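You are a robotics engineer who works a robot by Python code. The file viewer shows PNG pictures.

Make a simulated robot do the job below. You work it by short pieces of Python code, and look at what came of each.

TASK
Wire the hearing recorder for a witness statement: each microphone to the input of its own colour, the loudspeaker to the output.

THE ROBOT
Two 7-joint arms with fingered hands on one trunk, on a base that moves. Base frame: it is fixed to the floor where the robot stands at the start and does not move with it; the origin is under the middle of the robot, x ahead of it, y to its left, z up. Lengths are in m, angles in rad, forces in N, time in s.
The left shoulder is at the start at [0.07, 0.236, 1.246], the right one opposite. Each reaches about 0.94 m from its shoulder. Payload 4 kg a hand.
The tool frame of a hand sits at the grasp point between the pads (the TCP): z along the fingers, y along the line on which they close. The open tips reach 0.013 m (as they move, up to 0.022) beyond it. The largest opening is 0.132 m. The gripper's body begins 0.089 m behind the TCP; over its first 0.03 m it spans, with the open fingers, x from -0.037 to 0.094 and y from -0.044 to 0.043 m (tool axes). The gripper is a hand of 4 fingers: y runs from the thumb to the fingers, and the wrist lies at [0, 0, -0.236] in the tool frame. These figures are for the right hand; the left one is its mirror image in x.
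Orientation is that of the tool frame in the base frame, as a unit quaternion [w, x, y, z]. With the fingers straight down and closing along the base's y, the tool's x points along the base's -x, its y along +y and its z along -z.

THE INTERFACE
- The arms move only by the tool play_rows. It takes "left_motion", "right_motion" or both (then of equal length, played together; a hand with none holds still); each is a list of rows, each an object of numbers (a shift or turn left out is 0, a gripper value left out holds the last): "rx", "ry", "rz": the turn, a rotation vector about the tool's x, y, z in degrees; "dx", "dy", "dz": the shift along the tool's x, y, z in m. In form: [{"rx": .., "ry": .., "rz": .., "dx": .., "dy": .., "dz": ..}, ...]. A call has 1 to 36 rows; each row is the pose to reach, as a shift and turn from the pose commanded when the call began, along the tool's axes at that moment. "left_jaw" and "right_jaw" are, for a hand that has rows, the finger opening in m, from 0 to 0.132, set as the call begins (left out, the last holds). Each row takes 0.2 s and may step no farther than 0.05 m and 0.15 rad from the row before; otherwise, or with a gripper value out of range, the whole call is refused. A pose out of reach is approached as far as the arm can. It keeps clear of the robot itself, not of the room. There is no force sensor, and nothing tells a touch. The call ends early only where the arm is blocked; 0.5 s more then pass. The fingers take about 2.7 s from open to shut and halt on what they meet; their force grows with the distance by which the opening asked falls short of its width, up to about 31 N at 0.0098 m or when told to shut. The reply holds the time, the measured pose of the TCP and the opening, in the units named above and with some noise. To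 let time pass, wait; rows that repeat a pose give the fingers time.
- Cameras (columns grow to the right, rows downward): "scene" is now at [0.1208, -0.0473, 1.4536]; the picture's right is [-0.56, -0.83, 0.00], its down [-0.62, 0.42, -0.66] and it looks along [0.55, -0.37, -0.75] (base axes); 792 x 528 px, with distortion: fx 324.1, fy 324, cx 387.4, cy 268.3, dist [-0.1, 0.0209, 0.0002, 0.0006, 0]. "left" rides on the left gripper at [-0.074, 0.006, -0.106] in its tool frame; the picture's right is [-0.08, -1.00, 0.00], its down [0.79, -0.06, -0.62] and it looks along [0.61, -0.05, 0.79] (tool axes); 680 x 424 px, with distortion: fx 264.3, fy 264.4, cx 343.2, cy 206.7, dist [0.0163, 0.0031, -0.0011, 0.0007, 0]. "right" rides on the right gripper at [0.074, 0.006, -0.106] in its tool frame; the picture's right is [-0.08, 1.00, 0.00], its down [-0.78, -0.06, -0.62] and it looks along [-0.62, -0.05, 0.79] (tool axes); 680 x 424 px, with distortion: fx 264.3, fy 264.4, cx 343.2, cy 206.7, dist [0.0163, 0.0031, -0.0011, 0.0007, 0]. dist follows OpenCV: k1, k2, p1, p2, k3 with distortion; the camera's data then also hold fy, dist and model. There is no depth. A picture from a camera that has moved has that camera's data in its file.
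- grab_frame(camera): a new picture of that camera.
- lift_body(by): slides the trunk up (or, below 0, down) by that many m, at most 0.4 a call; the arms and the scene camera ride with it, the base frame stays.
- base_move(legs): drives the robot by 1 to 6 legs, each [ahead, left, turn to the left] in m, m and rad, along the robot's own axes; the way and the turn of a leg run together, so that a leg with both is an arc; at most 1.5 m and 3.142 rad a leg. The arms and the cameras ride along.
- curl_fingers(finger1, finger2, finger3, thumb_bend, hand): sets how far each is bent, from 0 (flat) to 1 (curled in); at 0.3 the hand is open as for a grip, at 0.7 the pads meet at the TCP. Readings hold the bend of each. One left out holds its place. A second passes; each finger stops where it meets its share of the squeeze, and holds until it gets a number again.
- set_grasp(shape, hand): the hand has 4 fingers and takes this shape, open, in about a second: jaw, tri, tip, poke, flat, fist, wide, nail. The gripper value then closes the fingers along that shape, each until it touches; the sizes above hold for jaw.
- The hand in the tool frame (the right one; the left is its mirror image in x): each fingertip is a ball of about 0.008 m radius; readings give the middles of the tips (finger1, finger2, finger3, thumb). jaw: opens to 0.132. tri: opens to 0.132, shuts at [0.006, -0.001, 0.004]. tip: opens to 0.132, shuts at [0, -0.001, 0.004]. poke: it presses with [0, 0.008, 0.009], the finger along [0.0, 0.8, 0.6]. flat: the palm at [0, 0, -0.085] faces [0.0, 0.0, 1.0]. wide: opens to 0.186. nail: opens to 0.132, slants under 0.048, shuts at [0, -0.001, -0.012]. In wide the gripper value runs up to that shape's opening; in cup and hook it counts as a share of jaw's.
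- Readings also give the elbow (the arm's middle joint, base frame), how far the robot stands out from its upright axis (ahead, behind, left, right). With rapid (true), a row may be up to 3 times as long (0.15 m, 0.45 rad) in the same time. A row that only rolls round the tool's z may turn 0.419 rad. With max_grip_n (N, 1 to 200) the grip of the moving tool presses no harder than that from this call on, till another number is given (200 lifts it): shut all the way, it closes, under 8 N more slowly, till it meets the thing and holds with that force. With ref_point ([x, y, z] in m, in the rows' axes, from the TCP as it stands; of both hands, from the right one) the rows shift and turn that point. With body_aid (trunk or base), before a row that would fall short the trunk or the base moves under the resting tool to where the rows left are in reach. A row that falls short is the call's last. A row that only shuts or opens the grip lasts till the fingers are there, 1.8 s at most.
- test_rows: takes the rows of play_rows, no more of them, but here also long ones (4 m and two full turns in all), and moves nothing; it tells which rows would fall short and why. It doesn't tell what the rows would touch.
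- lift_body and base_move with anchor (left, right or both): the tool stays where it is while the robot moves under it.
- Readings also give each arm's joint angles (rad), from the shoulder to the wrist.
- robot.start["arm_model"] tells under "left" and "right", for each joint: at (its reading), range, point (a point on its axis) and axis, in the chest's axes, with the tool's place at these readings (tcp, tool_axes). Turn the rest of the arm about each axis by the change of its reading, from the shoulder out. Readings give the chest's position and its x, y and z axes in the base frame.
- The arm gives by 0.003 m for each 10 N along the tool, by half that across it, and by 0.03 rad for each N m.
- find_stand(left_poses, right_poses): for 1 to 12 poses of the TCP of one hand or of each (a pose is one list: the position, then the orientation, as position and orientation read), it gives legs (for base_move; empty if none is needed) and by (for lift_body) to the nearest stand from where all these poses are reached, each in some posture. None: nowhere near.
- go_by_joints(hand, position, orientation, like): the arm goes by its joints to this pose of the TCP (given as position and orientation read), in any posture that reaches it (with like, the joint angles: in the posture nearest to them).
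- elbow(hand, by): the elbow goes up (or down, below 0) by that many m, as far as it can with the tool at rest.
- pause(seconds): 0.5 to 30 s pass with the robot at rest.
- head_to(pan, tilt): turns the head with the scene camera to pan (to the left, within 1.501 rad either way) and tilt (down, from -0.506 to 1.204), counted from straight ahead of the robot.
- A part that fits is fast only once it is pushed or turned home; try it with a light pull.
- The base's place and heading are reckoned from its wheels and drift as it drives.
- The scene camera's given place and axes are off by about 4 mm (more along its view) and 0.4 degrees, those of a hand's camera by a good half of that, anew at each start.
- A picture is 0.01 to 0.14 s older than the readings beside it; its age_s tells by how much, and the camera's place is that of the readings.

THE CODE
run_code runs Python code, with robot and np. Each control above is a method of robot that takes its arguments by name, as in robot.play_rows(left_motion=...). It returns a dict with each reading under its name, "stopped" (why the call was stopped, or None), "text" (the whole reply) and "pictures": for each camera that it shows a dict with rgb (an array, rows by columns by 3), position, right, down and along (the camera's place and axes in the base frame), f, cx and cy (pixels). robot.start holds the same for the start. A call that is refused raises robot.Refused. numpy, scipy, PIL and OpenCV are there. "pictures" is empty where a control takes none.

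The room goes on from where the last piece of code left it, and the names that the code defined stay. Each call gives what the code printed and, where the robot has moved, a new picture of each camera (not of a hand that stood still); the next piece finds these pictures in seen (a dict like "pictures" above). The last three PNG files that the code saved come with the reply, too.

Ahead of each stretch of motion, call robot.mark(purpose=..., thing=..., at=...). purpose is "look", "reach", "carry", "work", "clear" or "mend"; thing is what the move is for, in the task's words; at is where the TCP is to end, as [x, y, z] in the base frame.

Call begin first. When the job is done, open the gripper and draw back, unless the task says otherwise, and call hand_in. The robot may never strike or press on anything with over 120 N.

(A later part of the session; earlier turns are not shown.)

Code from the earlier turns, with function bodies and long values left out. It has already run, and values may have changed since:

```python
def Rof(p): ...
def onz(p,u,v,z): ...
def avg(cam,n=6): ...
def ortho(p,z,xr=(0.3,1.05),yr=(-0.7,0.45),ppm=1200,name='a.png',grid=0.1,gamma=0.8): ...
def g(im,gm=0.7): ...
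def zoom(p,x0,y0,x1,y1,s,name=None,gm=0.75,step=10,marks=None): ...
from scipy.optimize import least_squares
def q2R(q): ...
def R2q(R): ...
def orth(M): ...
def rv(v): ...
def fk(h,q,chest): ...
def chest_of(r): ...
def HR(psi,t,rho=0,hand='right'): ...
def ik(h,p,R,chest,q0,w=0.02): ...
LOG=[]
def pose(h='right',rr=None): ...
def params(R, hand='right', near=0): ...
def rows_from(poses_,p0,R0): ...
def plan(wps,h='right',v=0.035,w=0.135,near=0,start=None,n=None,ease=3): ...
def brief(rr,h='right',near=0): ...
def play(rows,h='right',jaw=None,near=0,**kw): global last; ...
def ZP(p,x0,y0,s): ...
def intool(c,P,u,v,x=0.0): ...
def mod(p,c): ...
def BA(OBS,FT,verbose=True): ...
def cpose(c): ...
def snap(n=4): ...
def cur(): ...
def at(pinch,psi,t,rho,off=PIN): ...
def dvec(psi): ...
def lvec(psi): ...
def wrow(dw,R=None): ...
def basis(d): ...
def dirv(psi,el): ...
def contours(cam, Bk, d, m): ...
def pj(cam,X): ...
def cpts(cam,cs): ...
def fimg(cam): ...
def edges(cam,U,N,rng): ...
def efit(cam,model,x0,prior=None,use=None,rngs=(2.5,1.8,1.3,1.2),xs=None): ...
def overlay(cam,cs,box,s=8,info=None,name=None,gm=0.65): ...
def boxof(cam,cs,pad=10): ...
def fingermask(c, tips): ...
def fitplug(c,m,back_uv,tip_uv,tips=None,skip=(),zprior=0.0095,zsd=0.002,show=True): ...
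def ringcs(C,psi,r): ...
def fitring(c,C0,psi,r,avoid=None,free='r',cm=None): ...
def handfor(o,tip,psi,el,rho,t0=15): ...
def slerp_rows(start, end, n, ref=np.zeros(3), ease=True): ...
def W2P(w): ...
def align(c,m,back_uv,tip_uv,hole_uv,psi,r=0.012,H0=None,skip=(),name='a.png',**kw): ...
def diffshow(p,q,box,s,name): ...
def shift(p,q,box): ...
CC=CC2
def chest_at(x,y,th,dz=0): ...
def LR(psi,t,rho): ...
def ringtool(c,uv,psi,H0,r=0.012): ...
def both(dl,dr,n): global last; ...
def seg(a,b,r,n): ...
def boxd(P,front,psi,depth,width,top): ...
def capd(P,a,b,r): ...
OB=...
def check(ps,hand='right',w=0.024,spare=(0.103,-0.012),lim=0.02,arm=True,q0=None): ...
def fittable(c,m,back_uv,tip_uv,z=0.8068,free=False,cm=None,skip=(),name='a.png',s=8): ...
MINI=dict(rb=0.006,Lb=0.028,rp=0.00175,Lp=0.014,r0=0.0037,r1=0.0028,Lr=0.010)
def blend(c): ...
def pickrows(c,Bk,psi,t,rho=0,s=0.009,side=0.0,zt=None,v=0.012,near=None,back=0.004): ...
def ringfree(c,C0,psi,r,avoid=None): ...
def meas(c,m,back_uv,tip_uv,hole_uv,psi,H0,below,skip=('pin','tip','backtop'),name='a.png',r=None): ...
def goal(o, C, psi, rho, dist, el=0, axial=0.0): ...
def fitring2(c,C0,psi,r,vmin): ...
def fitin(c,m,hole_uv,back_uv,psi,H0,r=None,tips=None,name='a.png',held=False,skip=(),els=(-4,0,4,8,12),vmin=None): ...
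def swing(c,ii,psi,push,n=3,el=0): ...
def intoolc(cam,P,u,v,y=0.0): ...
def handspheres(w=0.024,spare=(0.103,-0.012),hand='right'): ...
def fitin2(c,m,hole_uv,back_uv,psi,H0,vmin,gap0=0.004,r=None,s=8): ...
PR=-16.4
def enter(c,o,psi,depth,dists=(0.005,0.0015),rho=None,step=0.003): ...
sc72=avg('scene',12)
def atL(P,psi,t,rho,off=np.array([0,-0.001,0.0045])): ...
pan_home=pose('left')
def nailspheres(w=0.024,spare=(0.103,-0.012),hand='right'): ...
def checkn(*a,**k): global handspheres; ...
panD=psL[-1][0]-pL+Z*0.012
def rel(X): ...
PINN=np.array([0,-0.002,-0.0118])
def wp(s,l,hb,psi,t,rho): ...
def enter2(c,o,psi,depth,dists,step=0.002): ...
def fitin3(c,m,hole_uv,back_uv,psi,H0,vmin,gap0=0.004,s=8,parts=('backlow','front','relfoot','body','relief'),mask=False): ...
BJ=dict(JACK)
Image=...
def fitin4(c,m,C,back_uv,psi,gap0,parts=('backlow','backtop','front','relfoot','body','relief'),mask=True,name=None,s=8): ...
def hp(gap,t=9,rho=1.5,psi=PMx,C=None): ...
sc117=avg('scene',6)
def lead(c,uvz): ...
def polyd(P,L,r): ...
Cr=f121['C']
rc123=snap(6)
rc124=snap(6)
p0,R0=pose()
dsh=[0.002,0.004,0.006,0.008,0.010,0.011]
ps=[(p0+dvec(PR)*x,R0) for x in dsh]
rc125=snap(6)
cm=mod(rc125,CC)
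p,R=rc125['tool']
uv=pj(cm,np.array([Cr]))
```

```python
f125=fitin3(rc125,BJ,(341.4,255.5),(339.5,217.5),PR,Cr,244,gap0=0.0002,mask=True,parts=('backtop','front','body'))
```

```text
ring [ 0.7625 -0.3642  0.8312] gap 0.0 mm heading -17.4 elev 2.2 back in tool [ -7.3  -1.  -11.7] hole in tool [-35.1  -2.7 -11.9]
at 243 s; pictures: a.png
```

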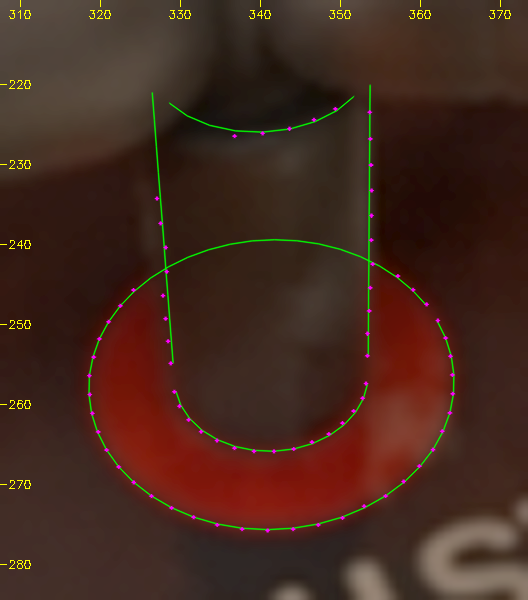

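```python
OB['rplug']=lambda P:capd(P,np.array([0.762,-0.364,0.8313])-0.006*dvec(PR),np.array([0.762,-0.364,0.8313])-0.022*dvec(PR),0.0065)
Cs=np.array([0.772,-0.533,0.831]);PS=-19.3
print(pj(sc117,np.array([Cs,Cs-dvec(PS)*0.0315])))
zoom(sc117,435,195,500,260,14,'a.png',marks=pj(sc117,np.array([Cs,Cs-dvec(PS)*0.0315])))
for t in (15,20,25,30):
  for rho,yaw in ((10,0),(15,0)):
    print(t,rho,yaw,end=' ')
    w_=at(Cs-dvec(PS)*0.0335,PS+yaw,t,rho,PINN)
    checkn([(np.array(w_[:3]),HR(*w_[3:]))],w=0.002,spare=(0.078,0.004),lim=0.02)
```

```text
[[466.067  226.2875]
 [469.2458 234.8974]]
15 10 0   near: [('fin', 'spk', 10.4, 0), ('spare', 'spk', 12.0, 0), ('spare', 'table', 13.5, 0), ('thumb', 'table', 19.3, 0)]
15 15 0   near: [('fin', 'spk', 10.4, 0), ('spare', 'spk', 11.0, 0), ('thumb', 'table', 18.5, 0)]
20 10 0   near: [('spare', 'table', 12.0, 0), ('spare', 'spk', 14.9, 0), ('thumb', 'table', 19.3, 0), ('fin', 'spk', 19.8, 0)]
20 15 0   near: [('spare', 'spk', 13.0, 0), ('thumb', 'table', 17.9, 0), ('spare', 'table', 19.3, 0), ('fin', 'spk', 19.9, 0)]
25 10 0   near: [('spare', 'table', 10.7, 0), ('spare', 'spk', 16.6, 0), ('thumb', 'table', 19.3, 0)]
25 15 0   near: [('spare', 'spk', 14.9, 0), ('thumb', 'table', 17.3, 0), ('spare', 'table', 18.0, 0)]
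30 10 0   near: [('spare', 'table', 9.6, 0), ('spare', 'spk', 18.5, 0), ('thumb', 'table', 19.3, 0)]
30 15 0   near: [('thumb', 'table', 16.7, 0), ('spare', 'table', 16.9, 0), ('spare', 'spk', 16.9, 0)]
at 243 s; pictures: a.png
```

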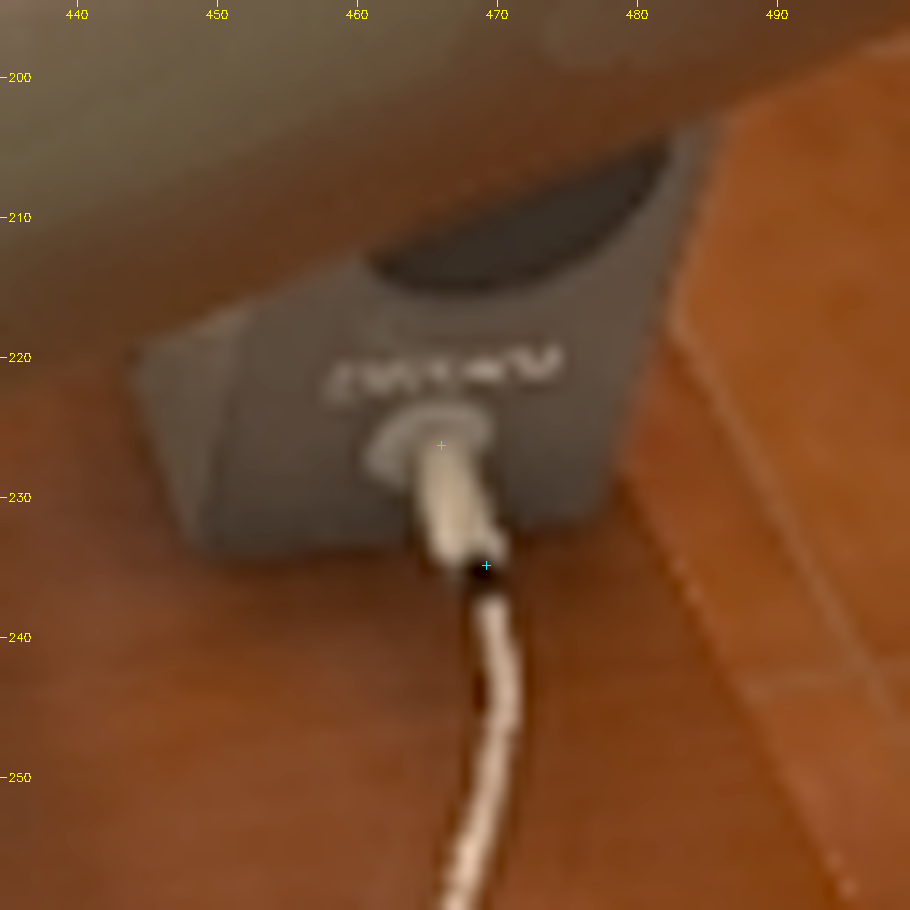

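```python
print(pan_home,panD,pose('left'),params(pose('left')[1],'left',265))
sc125=avg('scene',6)
ortho(sc125,0.805,xr=(0.58,1.0),yr=(-0.3,0.18),ppm=1900,name='a.png',grid=0.05)
ortho(sc72,0.805,xr=(0.58,1.0),yr=(-0.3,0.18),ppm=1900,name='b.png',grid=0.05)
Image.fromarray(np.hstack([np.array(Image.open('a.png')),np.array(Image.open('b.png'))])).save('c.png')
lf=avg('left',3);Image.fromarray(g(lf['rgb'],0.75)).resize((1360,848),Image.LANCZOS).save('a.png')
zoom(sc125,200,280,320,380,9,'b.png')
```

```text
(array([ 0.7576, -0.0996,  0.9518]), array([[-0.081 , -0.9966, -0.0156],
       [-0.9868,  0.0824, -0.1391],
       [ 0.1399,  0.0041, -0.9902]])) [-0.08    0.1573  0.01  ] (array([0.6791, 0.0591, 0.9614]), array([[-0.0796, -0.9967, -0.0169],
       [-0.9871,  0.0812, -0.1378],
       [ 0.1387,  0.0057, -0.9903]])) [265.3441   7.9706  -0.3261]
at 243 s; pictures: c.png, a.png, b.png
```

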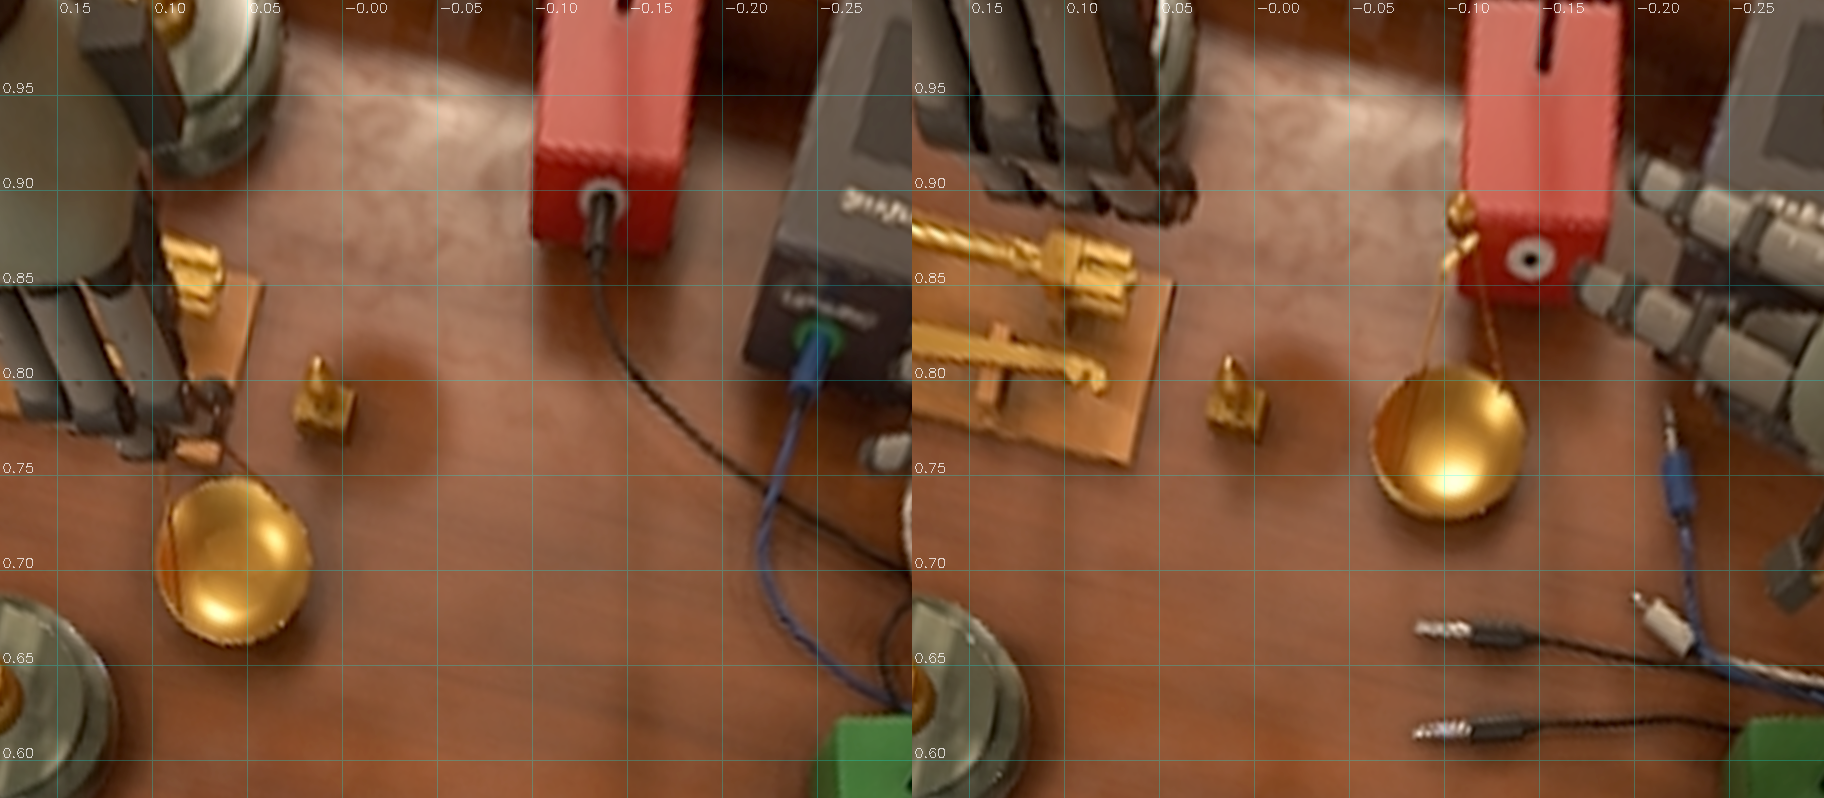

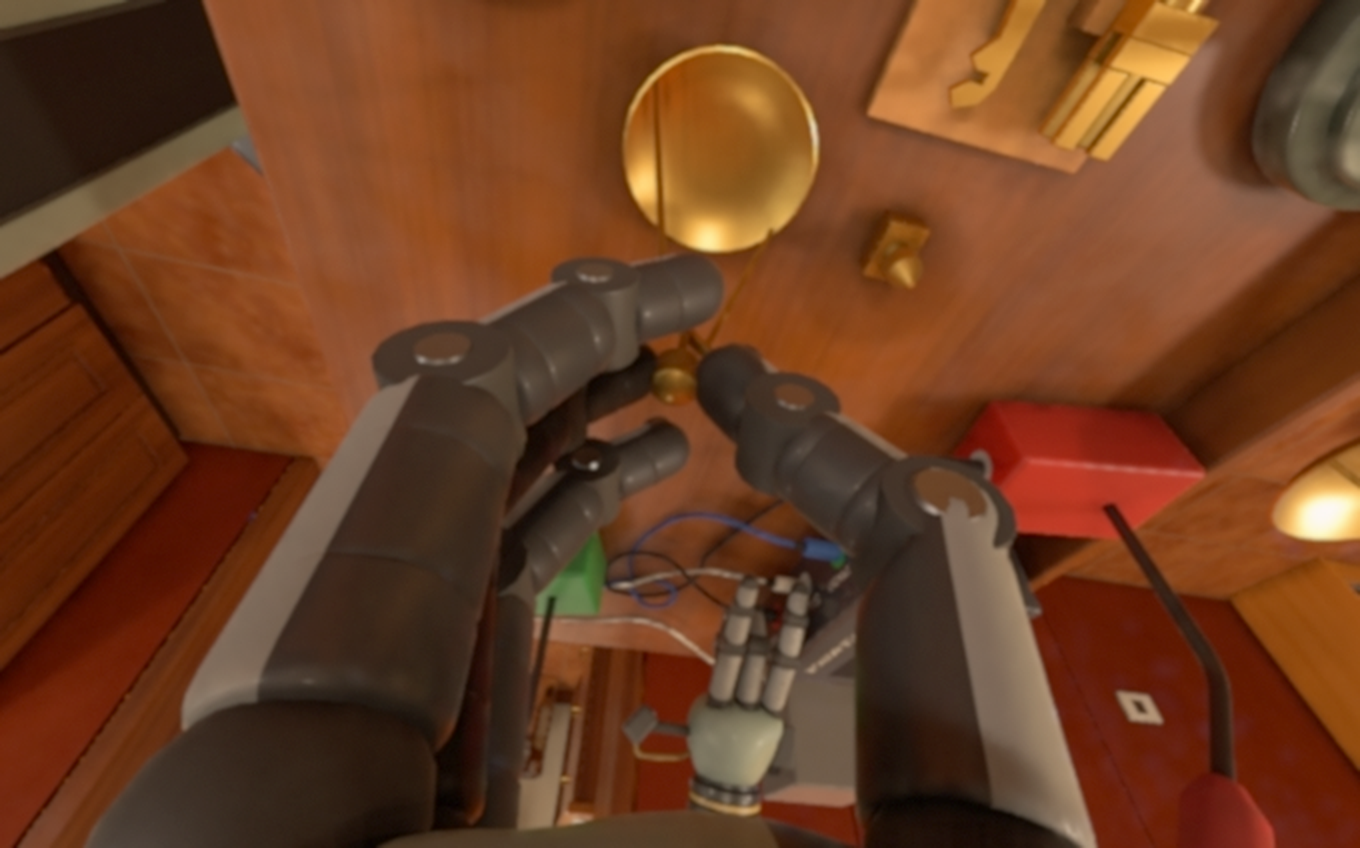

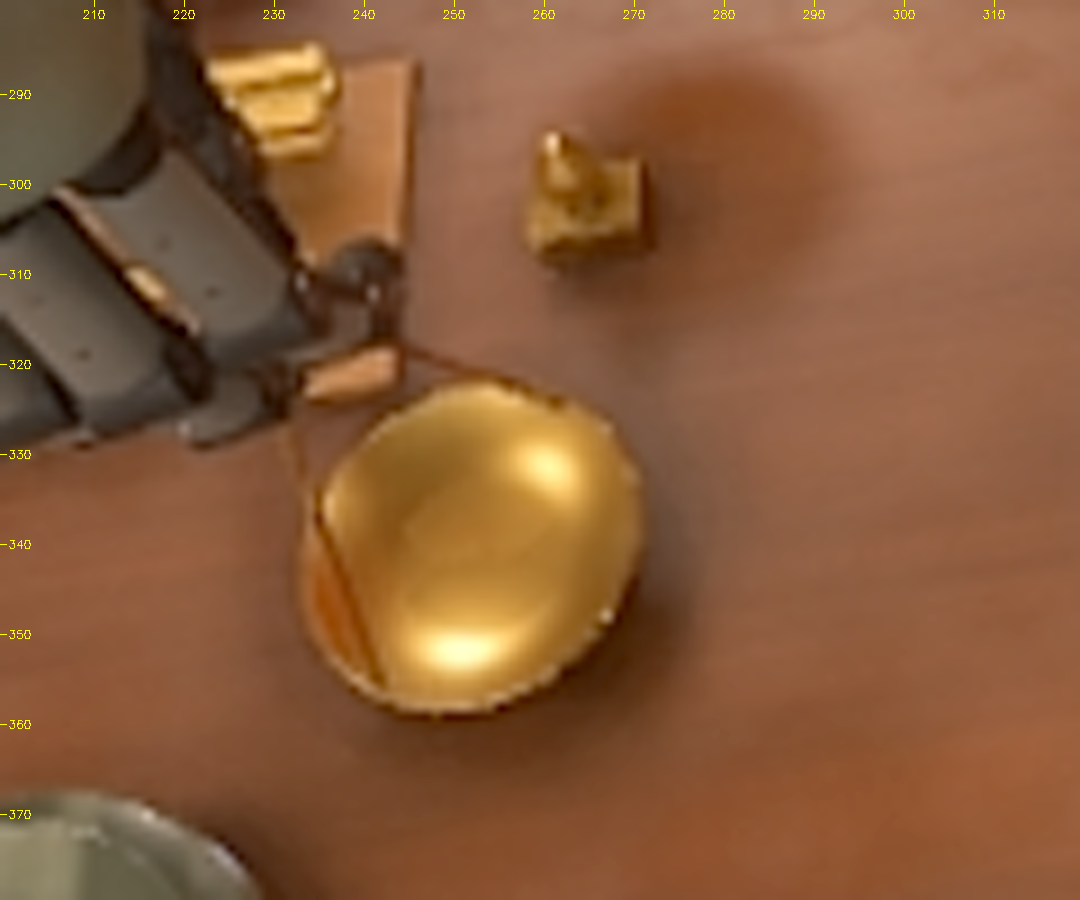

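```python
lf=avg('left',4)
def rimcs(y):
    n=np.array([y[3],y[4],1.0]);n/=np.linalg.norm(n);a=np.cross([0,1,0],n);a/=np.linalg.norm(a);b=np.cross(n,a)
    th=np.linspace(0,2*np.pi,360);return y[:3]+y[5]*(np.outer(np.cos(th),a)+np.outer(np.sin(th),b))
Lp=np.array([(623,148),(640,88),(675,55),(720,44),(770,59),(805,95),(819,148),(803,203),(765,238),(718,252),(670,238),(636,200)])/2-0.25
Sp=np.array([(302,575),(318,510),(390,420),(485,381),(580,412),(641,510),(622,595),(555,675),(450,714),(365,692),(315,635)])/9+[200,280]-0.45
def res(y):
    P=rimcs(y);out=[]
    for c,U in ((lf,Lp),(sc125,Sp)):
        Q=pj(c,P);out+=list(np.min(np.linalg.norm(U[:,None]-Q[None],axis=2),1))
    return np.array(out)
y=least_squares(res,[0.695,0.058,0.826,-0.1,0,0.038],x_scale=[.001,.001,.001,.02,.02,.001]).x
print(y,res(y).round(1))
pL,RL=pose('left');kn=pL+RL@np.array([0,0.0015,0.0045]);print('knob',kn,pj(lf,kn),'vec',kn-y[:3],np.degrees(np.arctan2(*(kn-y[:3])[[0,2]])),np.degrees(np.arctan2(*(kn-y[:3])[[1,2]])))
# at home
zoom(sc72,280,230,350,315,11,'a.png')
```

```text
[ 0.6917  0.0572  0.8198 -0.0701  0.0619  0.0409] [0.6 1.4 1.3 0.2 0.7 0.2 0.5 0.1 1.2 0.5 0.3 0.2 0.9 0.2 1.  1.9 1.  0.9 0.2 1.1 2.  2.7 2. ]
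knob [0.6775 0.0586 0.957 ] [[338.5346 187.1602]] vec [-0.0141  0.0014  0.1371] -5.890752322940036 0.5668333551984641
at 243 s; pictures: a.png
```

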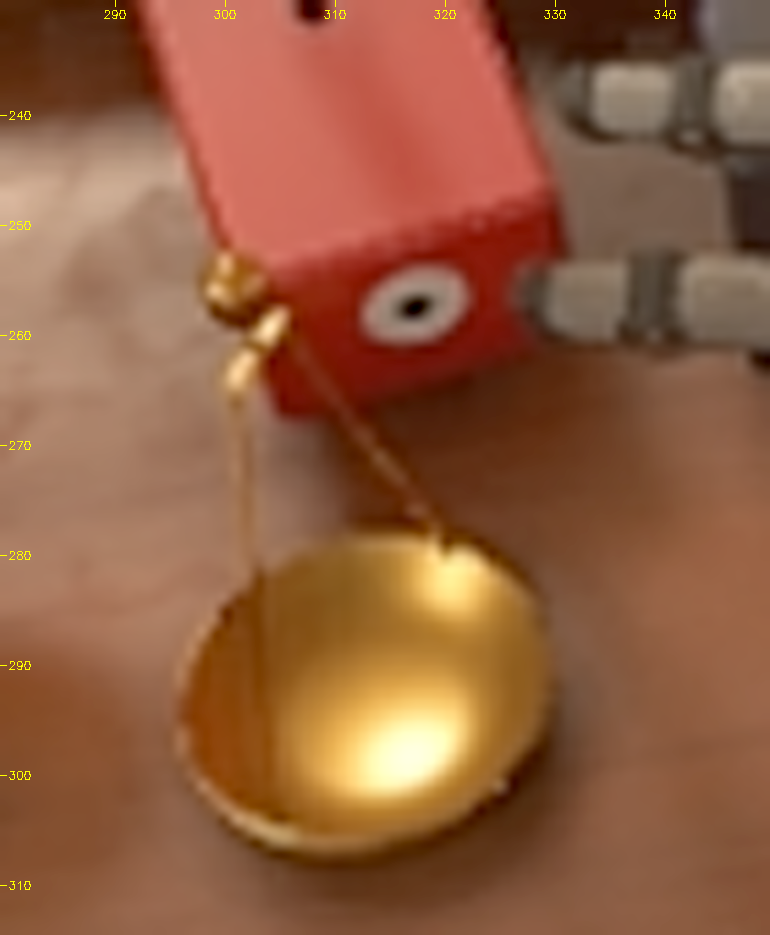

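```python
p123,R123=rc123['tool'];p125,R125=rc125['tool']
pc=p123+dvec(PR)*0.026+R123@np.array([0,-0.0008,0.0003]);Rc=R123
print('lag',(pc-p125)*1000,(pc-p125)@dvec(PR)*1000)
un=(pc-dvec(PR)*0.0068,Rc);a_=params(Rc)
Ps=Cs-dvec(PS)*0.0385
Rs=HR(PS,19,11)
w0=list(un[0]-Rc[:,2]*0.020-dvec(PR)*0.005)+list(a_)
w1=at([0.700,-0.405,0.875],-16,10,17,PINN)
w2=at([0.703,-0.485,0.870],-19,17,12,PINN)
w3=at(Ps-Rs[:,2]*0.016,PS,19,11,PINN)
r2,ps2=plan([w0,w1,w2,w3],start=un,v=0.02,w=0.1,ease=3)
psR=[un]*2+ps2
for q,Rq in psR: print(q.round(4),params(Rq).round(1))
checkn(ps2,w=0.021,spare=(0.1,-0.01),lim=0.025)
N=len(psR)
offL=np.array([0,0.0015,0.0045])
pLc=pan_home[0]+panD;RLc=pan_home[1];aL=params(RLc,'left',265);print(aL)
knH=pan_home[0]+RLc@offL
WL_=[atL([0.683,0.0,knH[2]+0.02],aL[0],aL[1],aL[2]-2.2,offL),atL([0.712,-0.062,knH[2]+0.02],aL[0],aL[1],aL[2]-4.2,offL),atL(knH+[0.001,0.002,0.007],aL[0],aL[1],aL[2]-5.7,offL)]
rowsL,psL=plan(WL_,h='left',near=265,start=(pLc,RLc),n=N,ease=5)
for q,Rq in psL: print(q.round(4),params(Rq,'left',265).round(1))
OB.pop('heldpan',None)
check(psL,hand='left',w=0.03,spare=None,lim=0.05)
rowsR=rows_from(psR,pc,Rc)
r=robot.test_rows(right_motion=rowsR,left_motion=rowsL);print(r['text'][:300])
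```

```text
lag [ 6.2056 -2.1022  0.9153] 6.546670699162808
[ 0.7304 -0.3494  0.8202] [-13.3   3.4  21.7]
[ 0.7304 -0.3494  0.8202] [-13.3   3.4  21.7]
[ 0.7288 -0.3501  0.8247] [-13.3   3.4  21.7]
[ 0.7253 -0.3524  0.8334] [-13.3   3.4  21.7]
[ 0.7192 -0.3593  0.8446] [-13.4   3.8  21.5]
[ 0.7111 -0.3731  0.8555] [-14.3   5.9  20. ]
[ 0.7048 -0.3899  0.8629] [-15.4   8.6  18. ]
[ 0.7035 -0.409   0.8644] [-16.4  10.9  16.3]
[ 0.704  -0.4284  0.8638] [-17.3  12.8  14.9]
[ 0.7048 -0.4478  0.8627] [-18.1  14.5  13.7]
[ 0.7062 -0.4671  0.8612] [-18.7  16.   12.6]
[ 0.7085 -0.4862  0.8585] [-19.   17.3  11.9]
[ 0.7171 -0.5015  0.8508] [-19.2  18.2  11.3]
[ 0.7257 -0.5106  0.8433] [-19.3  18.7  11.1]
[ 0.7317 -0.5161  0.838 ] [-19.3  18.9  11. ]
[ 0.7348 -0.5187  0.8353] [-19.3  19.   11. ]
  near: [('spare', 'rec', 4.3, 9), ('thumb', 'rplug', 8.4, 0), ('finger', 'rplug', 8.5, 0), ('thumb', 'table', 16.5, 0), ('thumb', 'rec', 21.9, 0), ('body', 'rec', 23.5, 0)]
[265.2723   8.0424  -0.2364]
[0.6776 0.0549 0.9625] [265.3   8.   -0.3]
[0.6778 0.0494 0.9638] [265.3   8.   -0.6]
[0.6784 0.0411 0.9658] [265.3   8.   -0.9]
[0.6796 0.0301 0.9683] [265.3   8.   -1.3]
[0.6818 0.0162 0.9706] [265.3   8.   -1.9]
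[ 0.6849 -0.0005  0.9717] [265.3   8.   -2.5]
[ 0.6897 -0.0169  0.9717] [265.3   8.   -3. ]
[ 0.6963 -0.0326  0.9717] [265.3   8.   -3.5]
[ 0.7044 -0.0476  0.9717] [265.3   8.   -4. ]
[ 0.714  -0.0617  0.9717] [265.3   8.   -4.4]
[ 0.7254 -0.0742  0.9699] [265.3   8.   -4.9]
[ 0.736  -0.0832  0.9668] [265.3   8.   -5.3]
[ 0.7449 -0.0895  0.9637] [265.3   8.   -5.6]
[ 0.7519 -0.0937  0.9612] [265.3   8.   -5.7]
[ 0.7566 -0.0964  0.9595] [265.3   8.   -5.9]
[ 0.759  -0.0976  0.9586] [265.3   8.   -5.9]
  near: []
every row is in reach
left fingertips at the last pose, as now bent (base frame): [[0.759, -0.075, 0.95], [0.745, -0.097, 0.951], [0.752, -0.12, 0.956], [0.77, -0.099, 0.952]]
right fingertips at the last pose, as now bent (base frame): [[0.744, -0.432, 0.844], [0.734, -0.515, 0.848], [0.783, -0.455
at 243 s; pictures: scene
```

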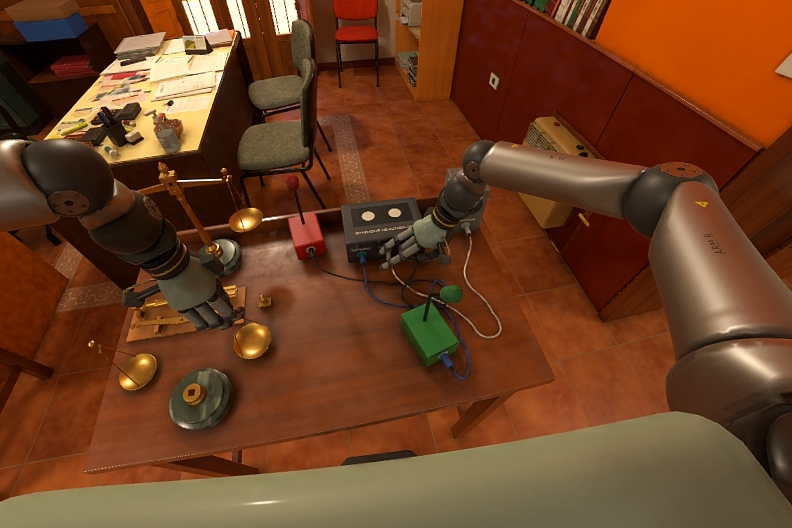

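```python
w1=at([0.696,-0.405,0.880],-16,10,17,PINN)
w2=at([0.692,-0.490,0.880],-19,17,12,PINN)
r2,ps2=plan([w0,w1,w2,w3],start=un,v=0.02,w=0.1,ease=3)
psR=[un]*3+ps2;N=len(psR)
m_=checkn(ps2,w=0.021,spare=(0.1,-0.01),lim=0.025)
rowsL,psL=plan(WL_,h='left',near=265,start=(pLc,RLc),n=N,ease=6)
rowsR=rows_from(psR,pc,Rc)
print(N)
if m_>0.007:
    robot.mark(purpose='reach',thing='loudspeaker plug (left hand: scale pan back to its place)',at=[float(x) for x in psR[-1][0]])
    rr=robot.play_rows(right_motion=rowsR,left_motion=rowsL,right_jaw=0.021);last=rr;LOG.append(rr);brief(rr,'right',0);brief(rr,'left',265)
    rc126=snap(6);print('err',(rc126['tool'][0]-psR[-1][0])*1000)
    cm=mod(rc126,CC);uv=pj(cm,np.array([Cs,Cs-dvec(PS)*0.0315]));print(uv)
    zoom(rc126,290,150,400,290,7,'a.png',marks=uv)
    sc126=avg('scene',6)
    ortho(sc126,0.805,xr=(0.45,1.0),yr=(-0.45,0.1),ppm=1900,name='b.png',grid=0.05)
```

```text
near: [('finger', 'rplug', 8.4, 0), ('thumb', 'rplug', 8.5, 0), ('spare', 'rec', 10.4, 0), ('thumb', 'table', 16.4, 0), ('thumb', 'rec', 21.8, 0), ('body', 'rec', 23.5, 0)]
18
t 247.5 stopped None right [ 0.7365 -0.5195  0.8368] [-18.6  19.3  11.2] w 0.0212 q [1.477, 0.836, -1.801, 1.419, -0.874, -0.049, 0.602] elbow [0.3505, -0.5822, 1.2153] chest [0.202, -0.0306, 1.2482]
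  tips [[0.0227, 0.1028, -0.012], [0.0002, 0.0186, -0.011], [-0.0231, 0.0999, -0.01], [-0.0002, -0.0195, -0.0122]] [0.0, 0.69, 0.03, 0.53]
t 247.5 stopped None left [ 0.7592 -0.0976  0.9567] [265.2   7.6  -5.9] w 0.0009 q [1.932, 0.469, -2.065, 1.637, -1.103, 0.421, -0.134] elbow [0.674, 0.197, 1.346] chest [0.202, -0.0306, 1.2482]
  tips [[-0.023, 0.0024, 0.0033], [0.0002, 0.0136, 0.0071], [0.0243, 0.0049, 0.0042], [0.0, -0.0105, 0.002]] [0.73, 0.66, 0.71, 0.69]
err [2.2397 1.1213 2.7768]
[[338.504  217.9214]
 [333.6301 187.9758]]
at 248 s; pictures: scene, right, left, a.png, b.png
```

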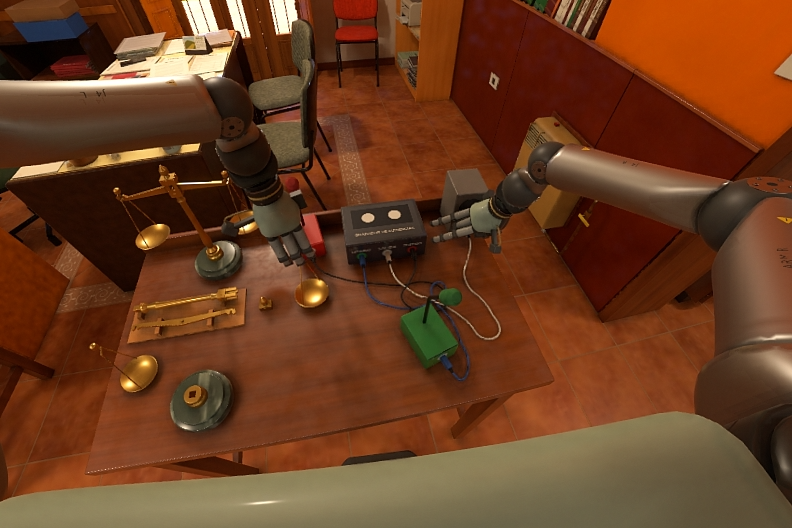

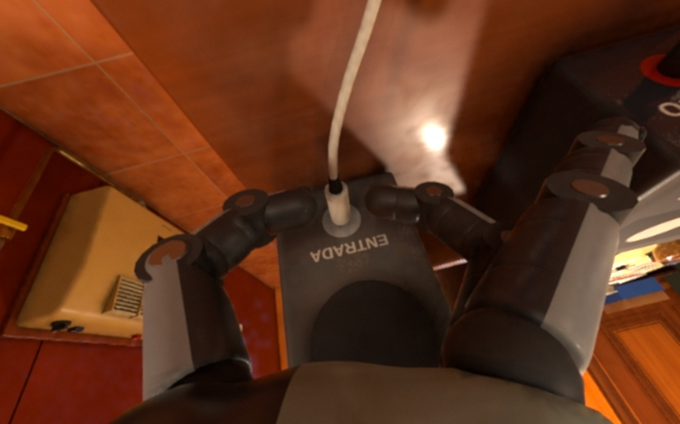

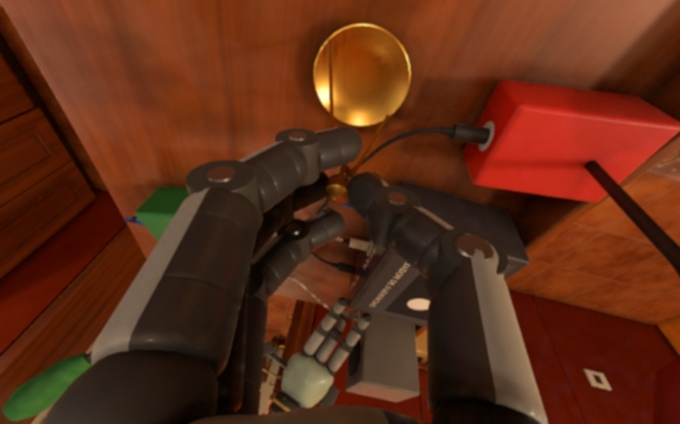

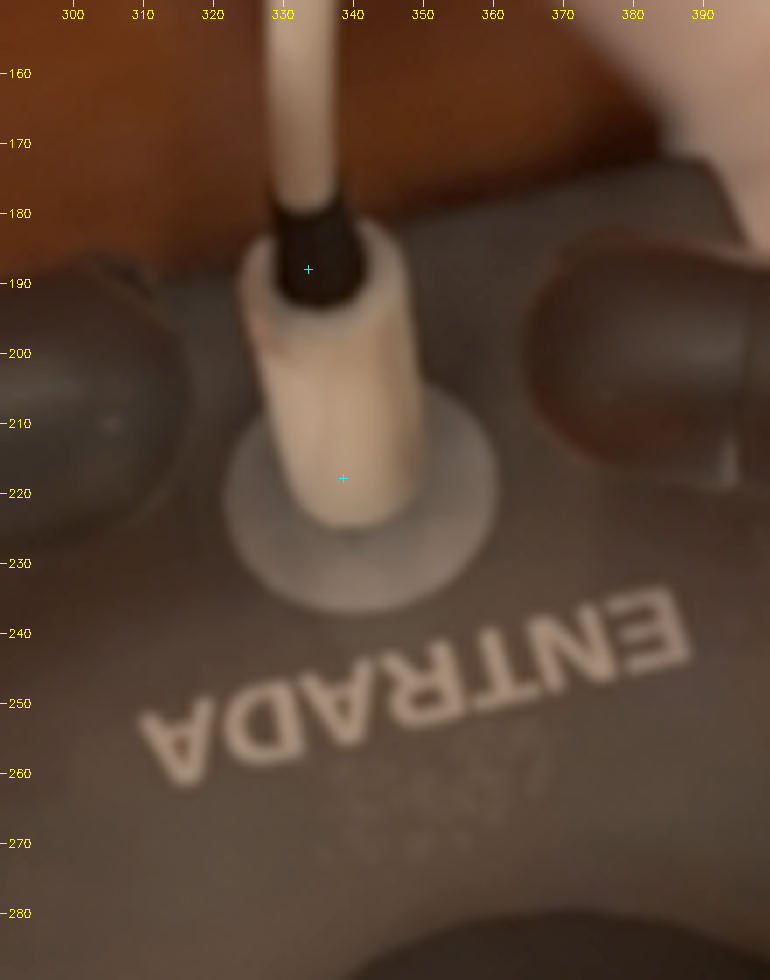

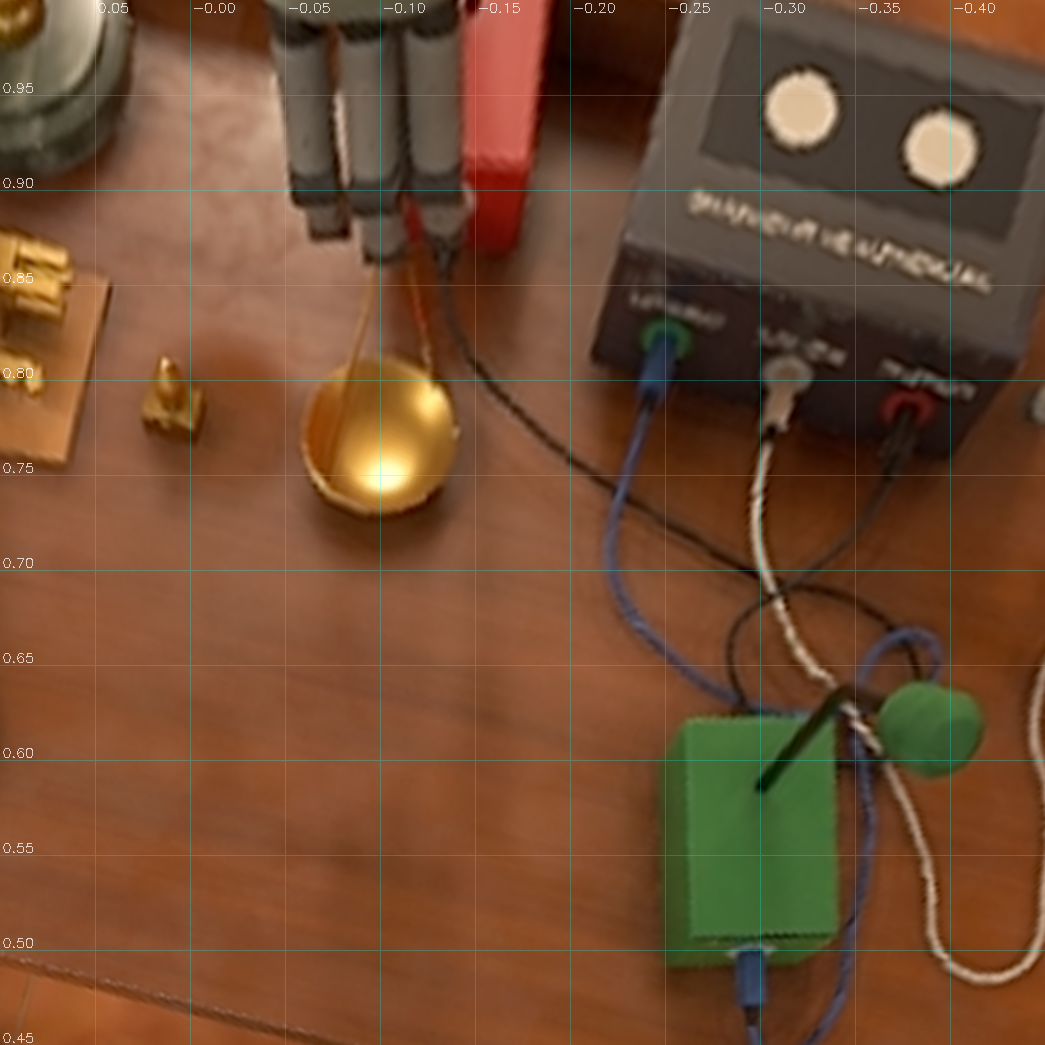

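```python
f126=fitin3(rc126,MINI,(341.2,219.3),(335.7,189),PS,Cs,207,gap0=0.0035,mask=True,parts=('backlow','relfoot','front','body','relief'))
print(f126)
cm=mod(rc126,CC)
# speaker face: bottom edge on the table
a=onz(cm,352,180.5,0.801);b=onz(cm,386,172.5,0.801);c_=onz(cm,318,188.5,0.801);print(a,b,c_,np.degrees(np.arctan2(*(b-c_)[1::-1]))-90)
```

```text
ring [ 0.7731 -0.532   0.8319] gap 3.9 mm heading -18.5 elev 1.1 back in tool [-4.4 -3.5  8.1] hole in tool [-34.7  -3.2  18.2]
{'C': array([ 0.7731, -0.532 ,  0.8319]), 'd': array([ 0.9482, -0.3169,  0.0199]), 'Bk': array([ 0.7428, -0.5219,  0.8313]), 'gap': np.float64(0.0038750616496371786)}
[ 0.7815 -0.5197  0.801 ] [ 0.7891 -0.4961  0.801 ] [ 0.7741 -0.5431  0.801 ] -17.73458516456529
at 248 s; pictures: a.png
```

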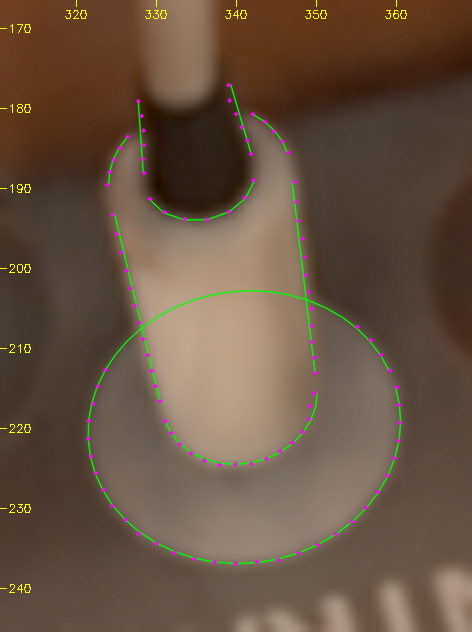

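```python
PS=-18.3
Ps=f126['Bk']-f126['d']*0.0072+np.array([0,0,0.0004])
w1=at(Ps,PS,19,11,PINN)
rowsR,psR=plan([w1],start=rc126['tool'],n=6,ease=2)
for q,Rq in psR: print(q.round(4),params(Rq).round(1))
checkn(psR,w=0.021,spare=(0.1,-0.01),lim=0.02)
RL=pose('left')[1]
rowsL=[wrow([0,0,-z],RL) for z in (0.001,0.0025,0.004,0.0052,0.0062,0.0068)]
robot.mark(purpose='reach',thing='loudspeaker plug (left hand: scale pan set down)',at=[float(x) for x in psR[-1][0]])
rr=robot.play_rows(right_motion=rowsR,left_motion=rowsL);last=rr;LOG.append(rr);brief(rr,'right',0);brief(rr,'left',265)
rc127=snap(6);print('err',(rc127['tool'][0]-psR[-1][0])*1000)
cm=mod(rc127,CC);uv=pj(cm,np.array([f126['C'],f126['Bk']]));print(uv)
zoom(rc127,290,160,400,300,7,'b.png',marks=uv)
sc127=avg('scene',6)
Image.fromarray(np.hstack([zoom(sc72,280,240,350,320,8),zoom(sc126,280,240,350,320,8),zoom(sc127,280,240,350,320,8)])).save('c.png')
```

```text
[ 0.7373 -0.5175  0.8366] [-18.7  19.3  11.1]
[ 0.738  -0.5174  0.8338] [-18.7  19.3  11.1]
[ 0.739  -0.5172  0.8295] [-18.5  19.2  11.1]
[ 0.74   -0.5171  0.8252] [-18.4  19.1  11. ]
[ 0.7406 -0.517   0.8224] [-18.3  19.   11. ]
[ 0.7409 -0.5169  0.821 ] [-18.3  19.   11. ]
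  near: [('spare', 'rec', 10.1, 5), ('thumb', 'table', 17.9, 5)]
t 249.0 stopped None right [ 0.7405 -0.5185  0.8184] [-18.3  18.7  11.3] w 0.0212 q [1.445, 0.805, -1.806, 1.367, -0.853, -0.035, 0.578] elbow [0.358, -0.5743, 1.2072] chest [0.2019, -0.0306, 1.2482]
  tips [[0.0227, 0.1028, -0.012], [0.0002, 0.0186, -0.011], [-0.0231, 0.0999, -0.01], [-0.0002, -0.0195, -0.0122]] [0.0, 0.69, 0.03, 0.53]
t 249.0 stopped None left [ 0.7602 -0.0969  0.9512] [265.2   7.6  -5.9] w 0.0009 q [1.922, 0.471, -2.068, 1.635, -1.096, 0.41, -0.138] elbow [0.6737, 0.1967, 1.3438] chest [0.2019, -0.0306, 1.2482]
  tips [[-0.023, 0.0024, 0.0033], [0.0001, 0.0141, 0.0061], [0.0243, 0.0049, 0.0042], [0.0, -0.0105, 0.002]] [0.73, 0.66, 0.71, 0.69]
err [-2.5497 -0.1254 -2.2123]
[[345.6429 247.2056]
 [341.1404 218.5594]]
at 249 s; pictures: scene, right, left, b.png, c.png
```

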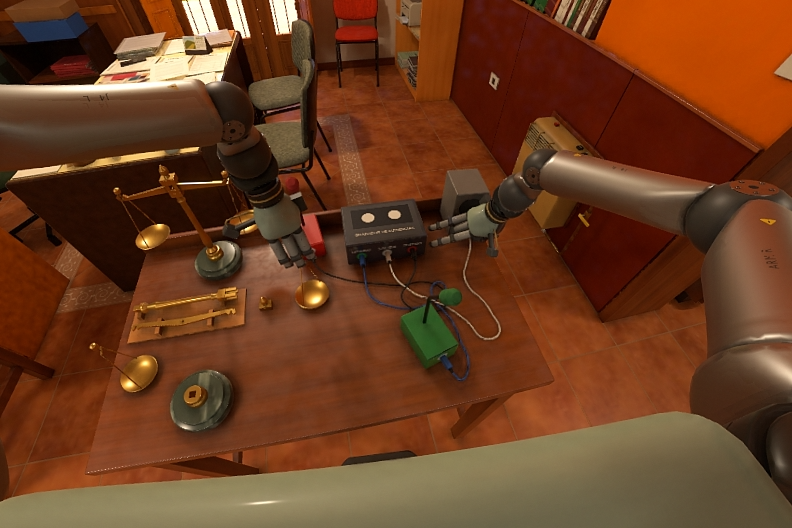

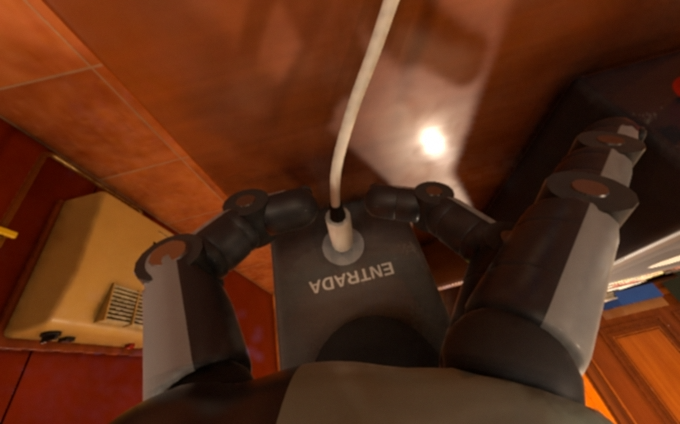

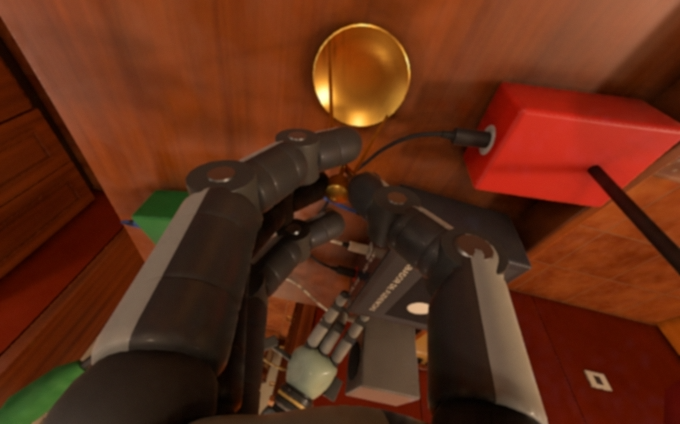

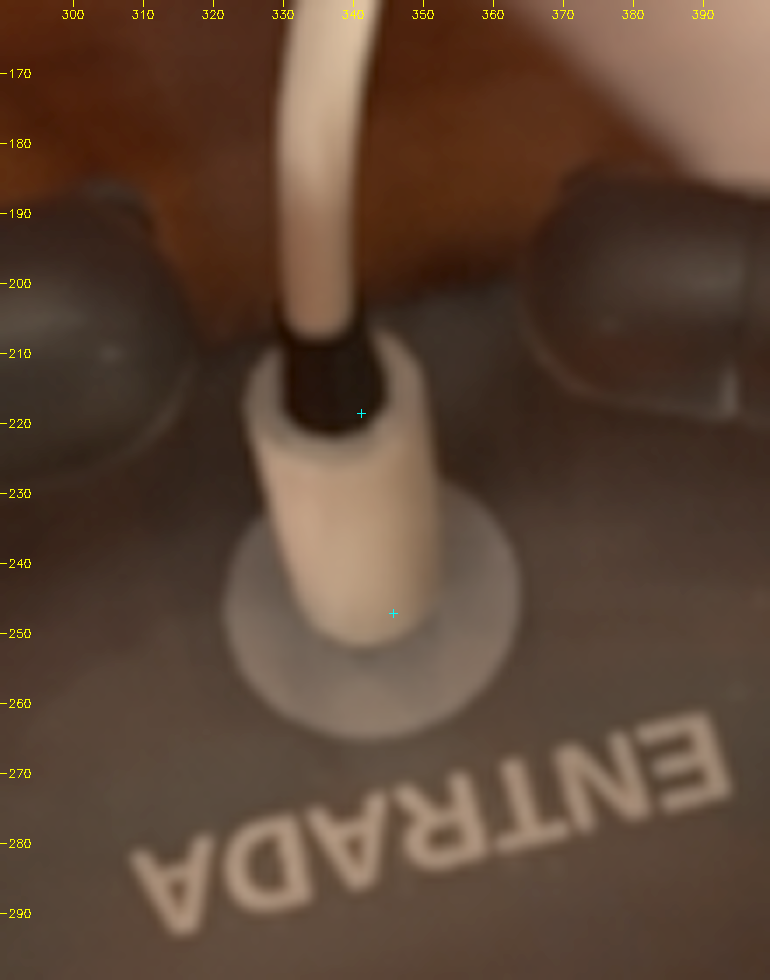

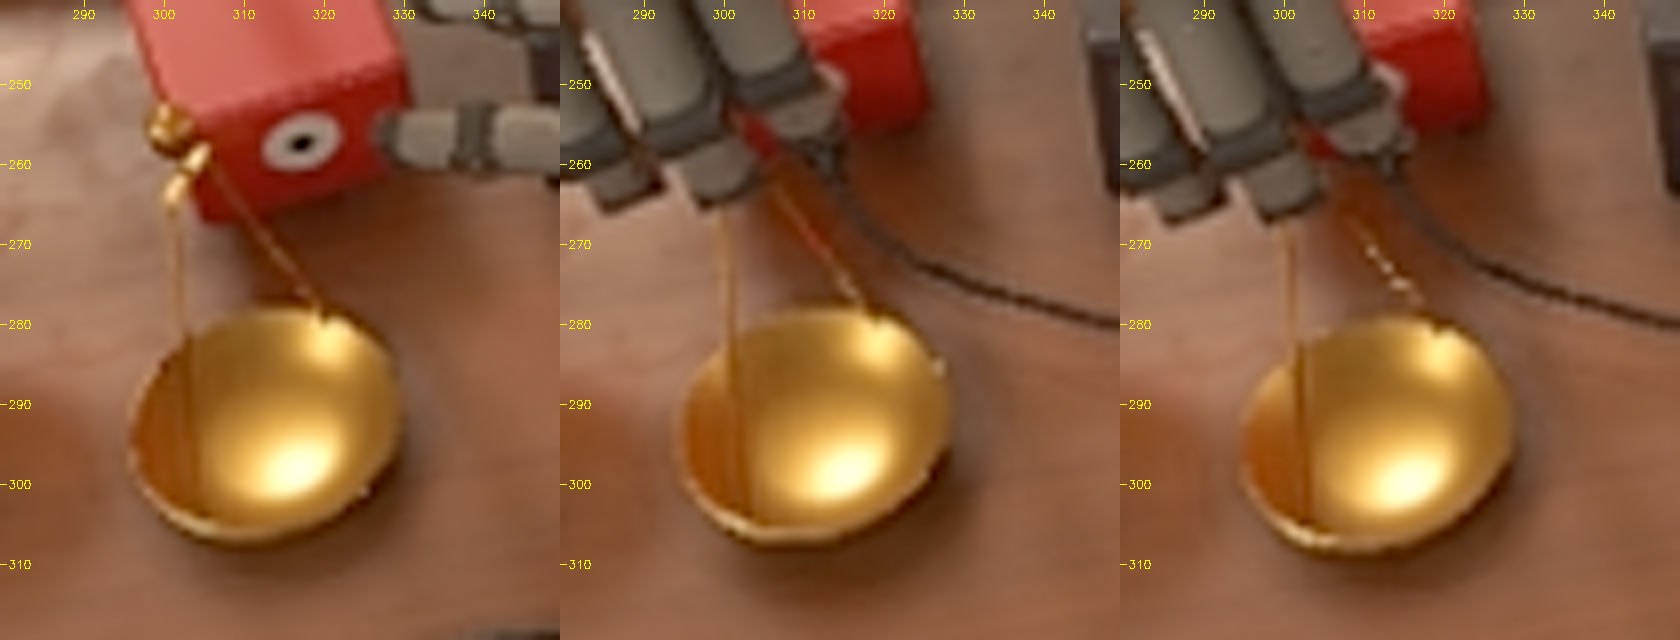

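```python
f127=fitin3(rc127,MINI,(342.7,245.5),(337.5,216),PS,Cs,232,gap0=0.0039,mask=True,parts=('backlow','relfoot','front','body','relief'))
p,R=rc127['tool']
print('sleeve in tool',R.T@(f127['Bk']-f127['d']*0.007-p)*1000, 'axis in tool',R.T@dvec(PS))
```

```text
ring [ 0.7713 -0.5329  0.8305] gap 4.0 mm heading -18.3 elev 0.7 back in tool [ -7.8  -2.4 -10.1] hole in tool [-38.3  -2.4  -0.2]
sleeve in tool [ -1.1444  -2.4296 -12.22  ] axis in tool [-0.9473 -0.0011  0.3202]
at 249 s; pictures: a.png
```

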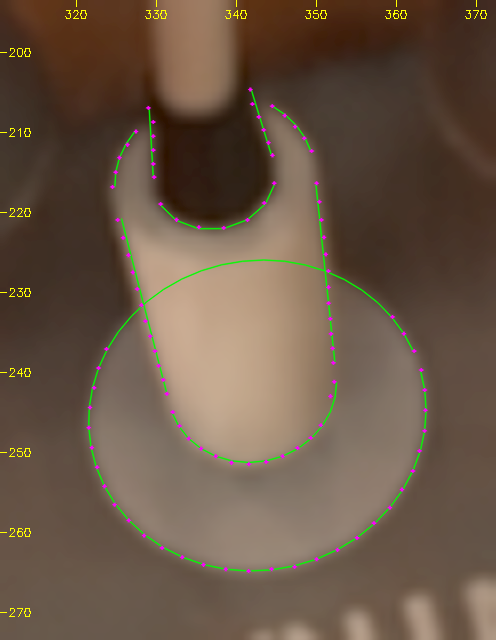

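```python
robot.mark(purpose='clear',thing='scale pan (right hand shuts on the loudspeaker plug)',at=[float(x) for x in pose('left')[0]])
rr=robot.play_rows(right_motion=[dict(dx=-0.0005)],left_motion=[dict(dx=0.0)],right_jaw=0.0,left_jaw=0.045,max_grip_n=10);last=rr;LOG.append(rr);brief(rr,'right',0);brief(rr,'left',265)
rc128=snap(6)
zoom(rc128,290,160,400,300,7,'b.png')
sc128=avg('scene',6)
Image.fromarray(np.hstack([zoom(sc72,270,230,350,320,8),zoom(sc128,270,230,350,320,8)])).save('c.png')
```

```text
t 251.1 stopped None right [ 0.7407 -0.5193  0.819 ] [-18.3  18.8  11.2] w 0.0037 q [1.447, 0.803, -1.805, 1.363, -0.853, -0.033, 0.578] elbow [0.358, -0.5743, 1.2072] chest [0.2017, -0.0307, 1.2482]
  tips [[0.0232, 0.0904, -0.0028], [0.0009, 0.0072, -0.0112], [-0.0236, 0.0857, -0.0005], [0.0002, -0.014, -0.0131]] [0.12, 0.75, 0.18, 0.89]
t 251.1 stopped None left [ 0.7601 -0.0969  0.9507] [265.2   7.6  -5.9] w 0.045 q [1.922, 0.469, -2.068, 1.634, -1.096, 0.41, -0.138] elbow [0.6737, 0.1967, 1.3438] chest [0.2017, -0.0307, 1.2482]
  tips [[-0.0231, 0.0301, 0.0058], [0.0004, 0.0312, 0.0051], [0.0232, 0.0295, 0.0046], [-0.0003, -0.0323, 0.0038]] [0.57, 0.56, 0.57, 0.56]
at 251 s; pictures: scene, right, left, b.png, c.png
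```

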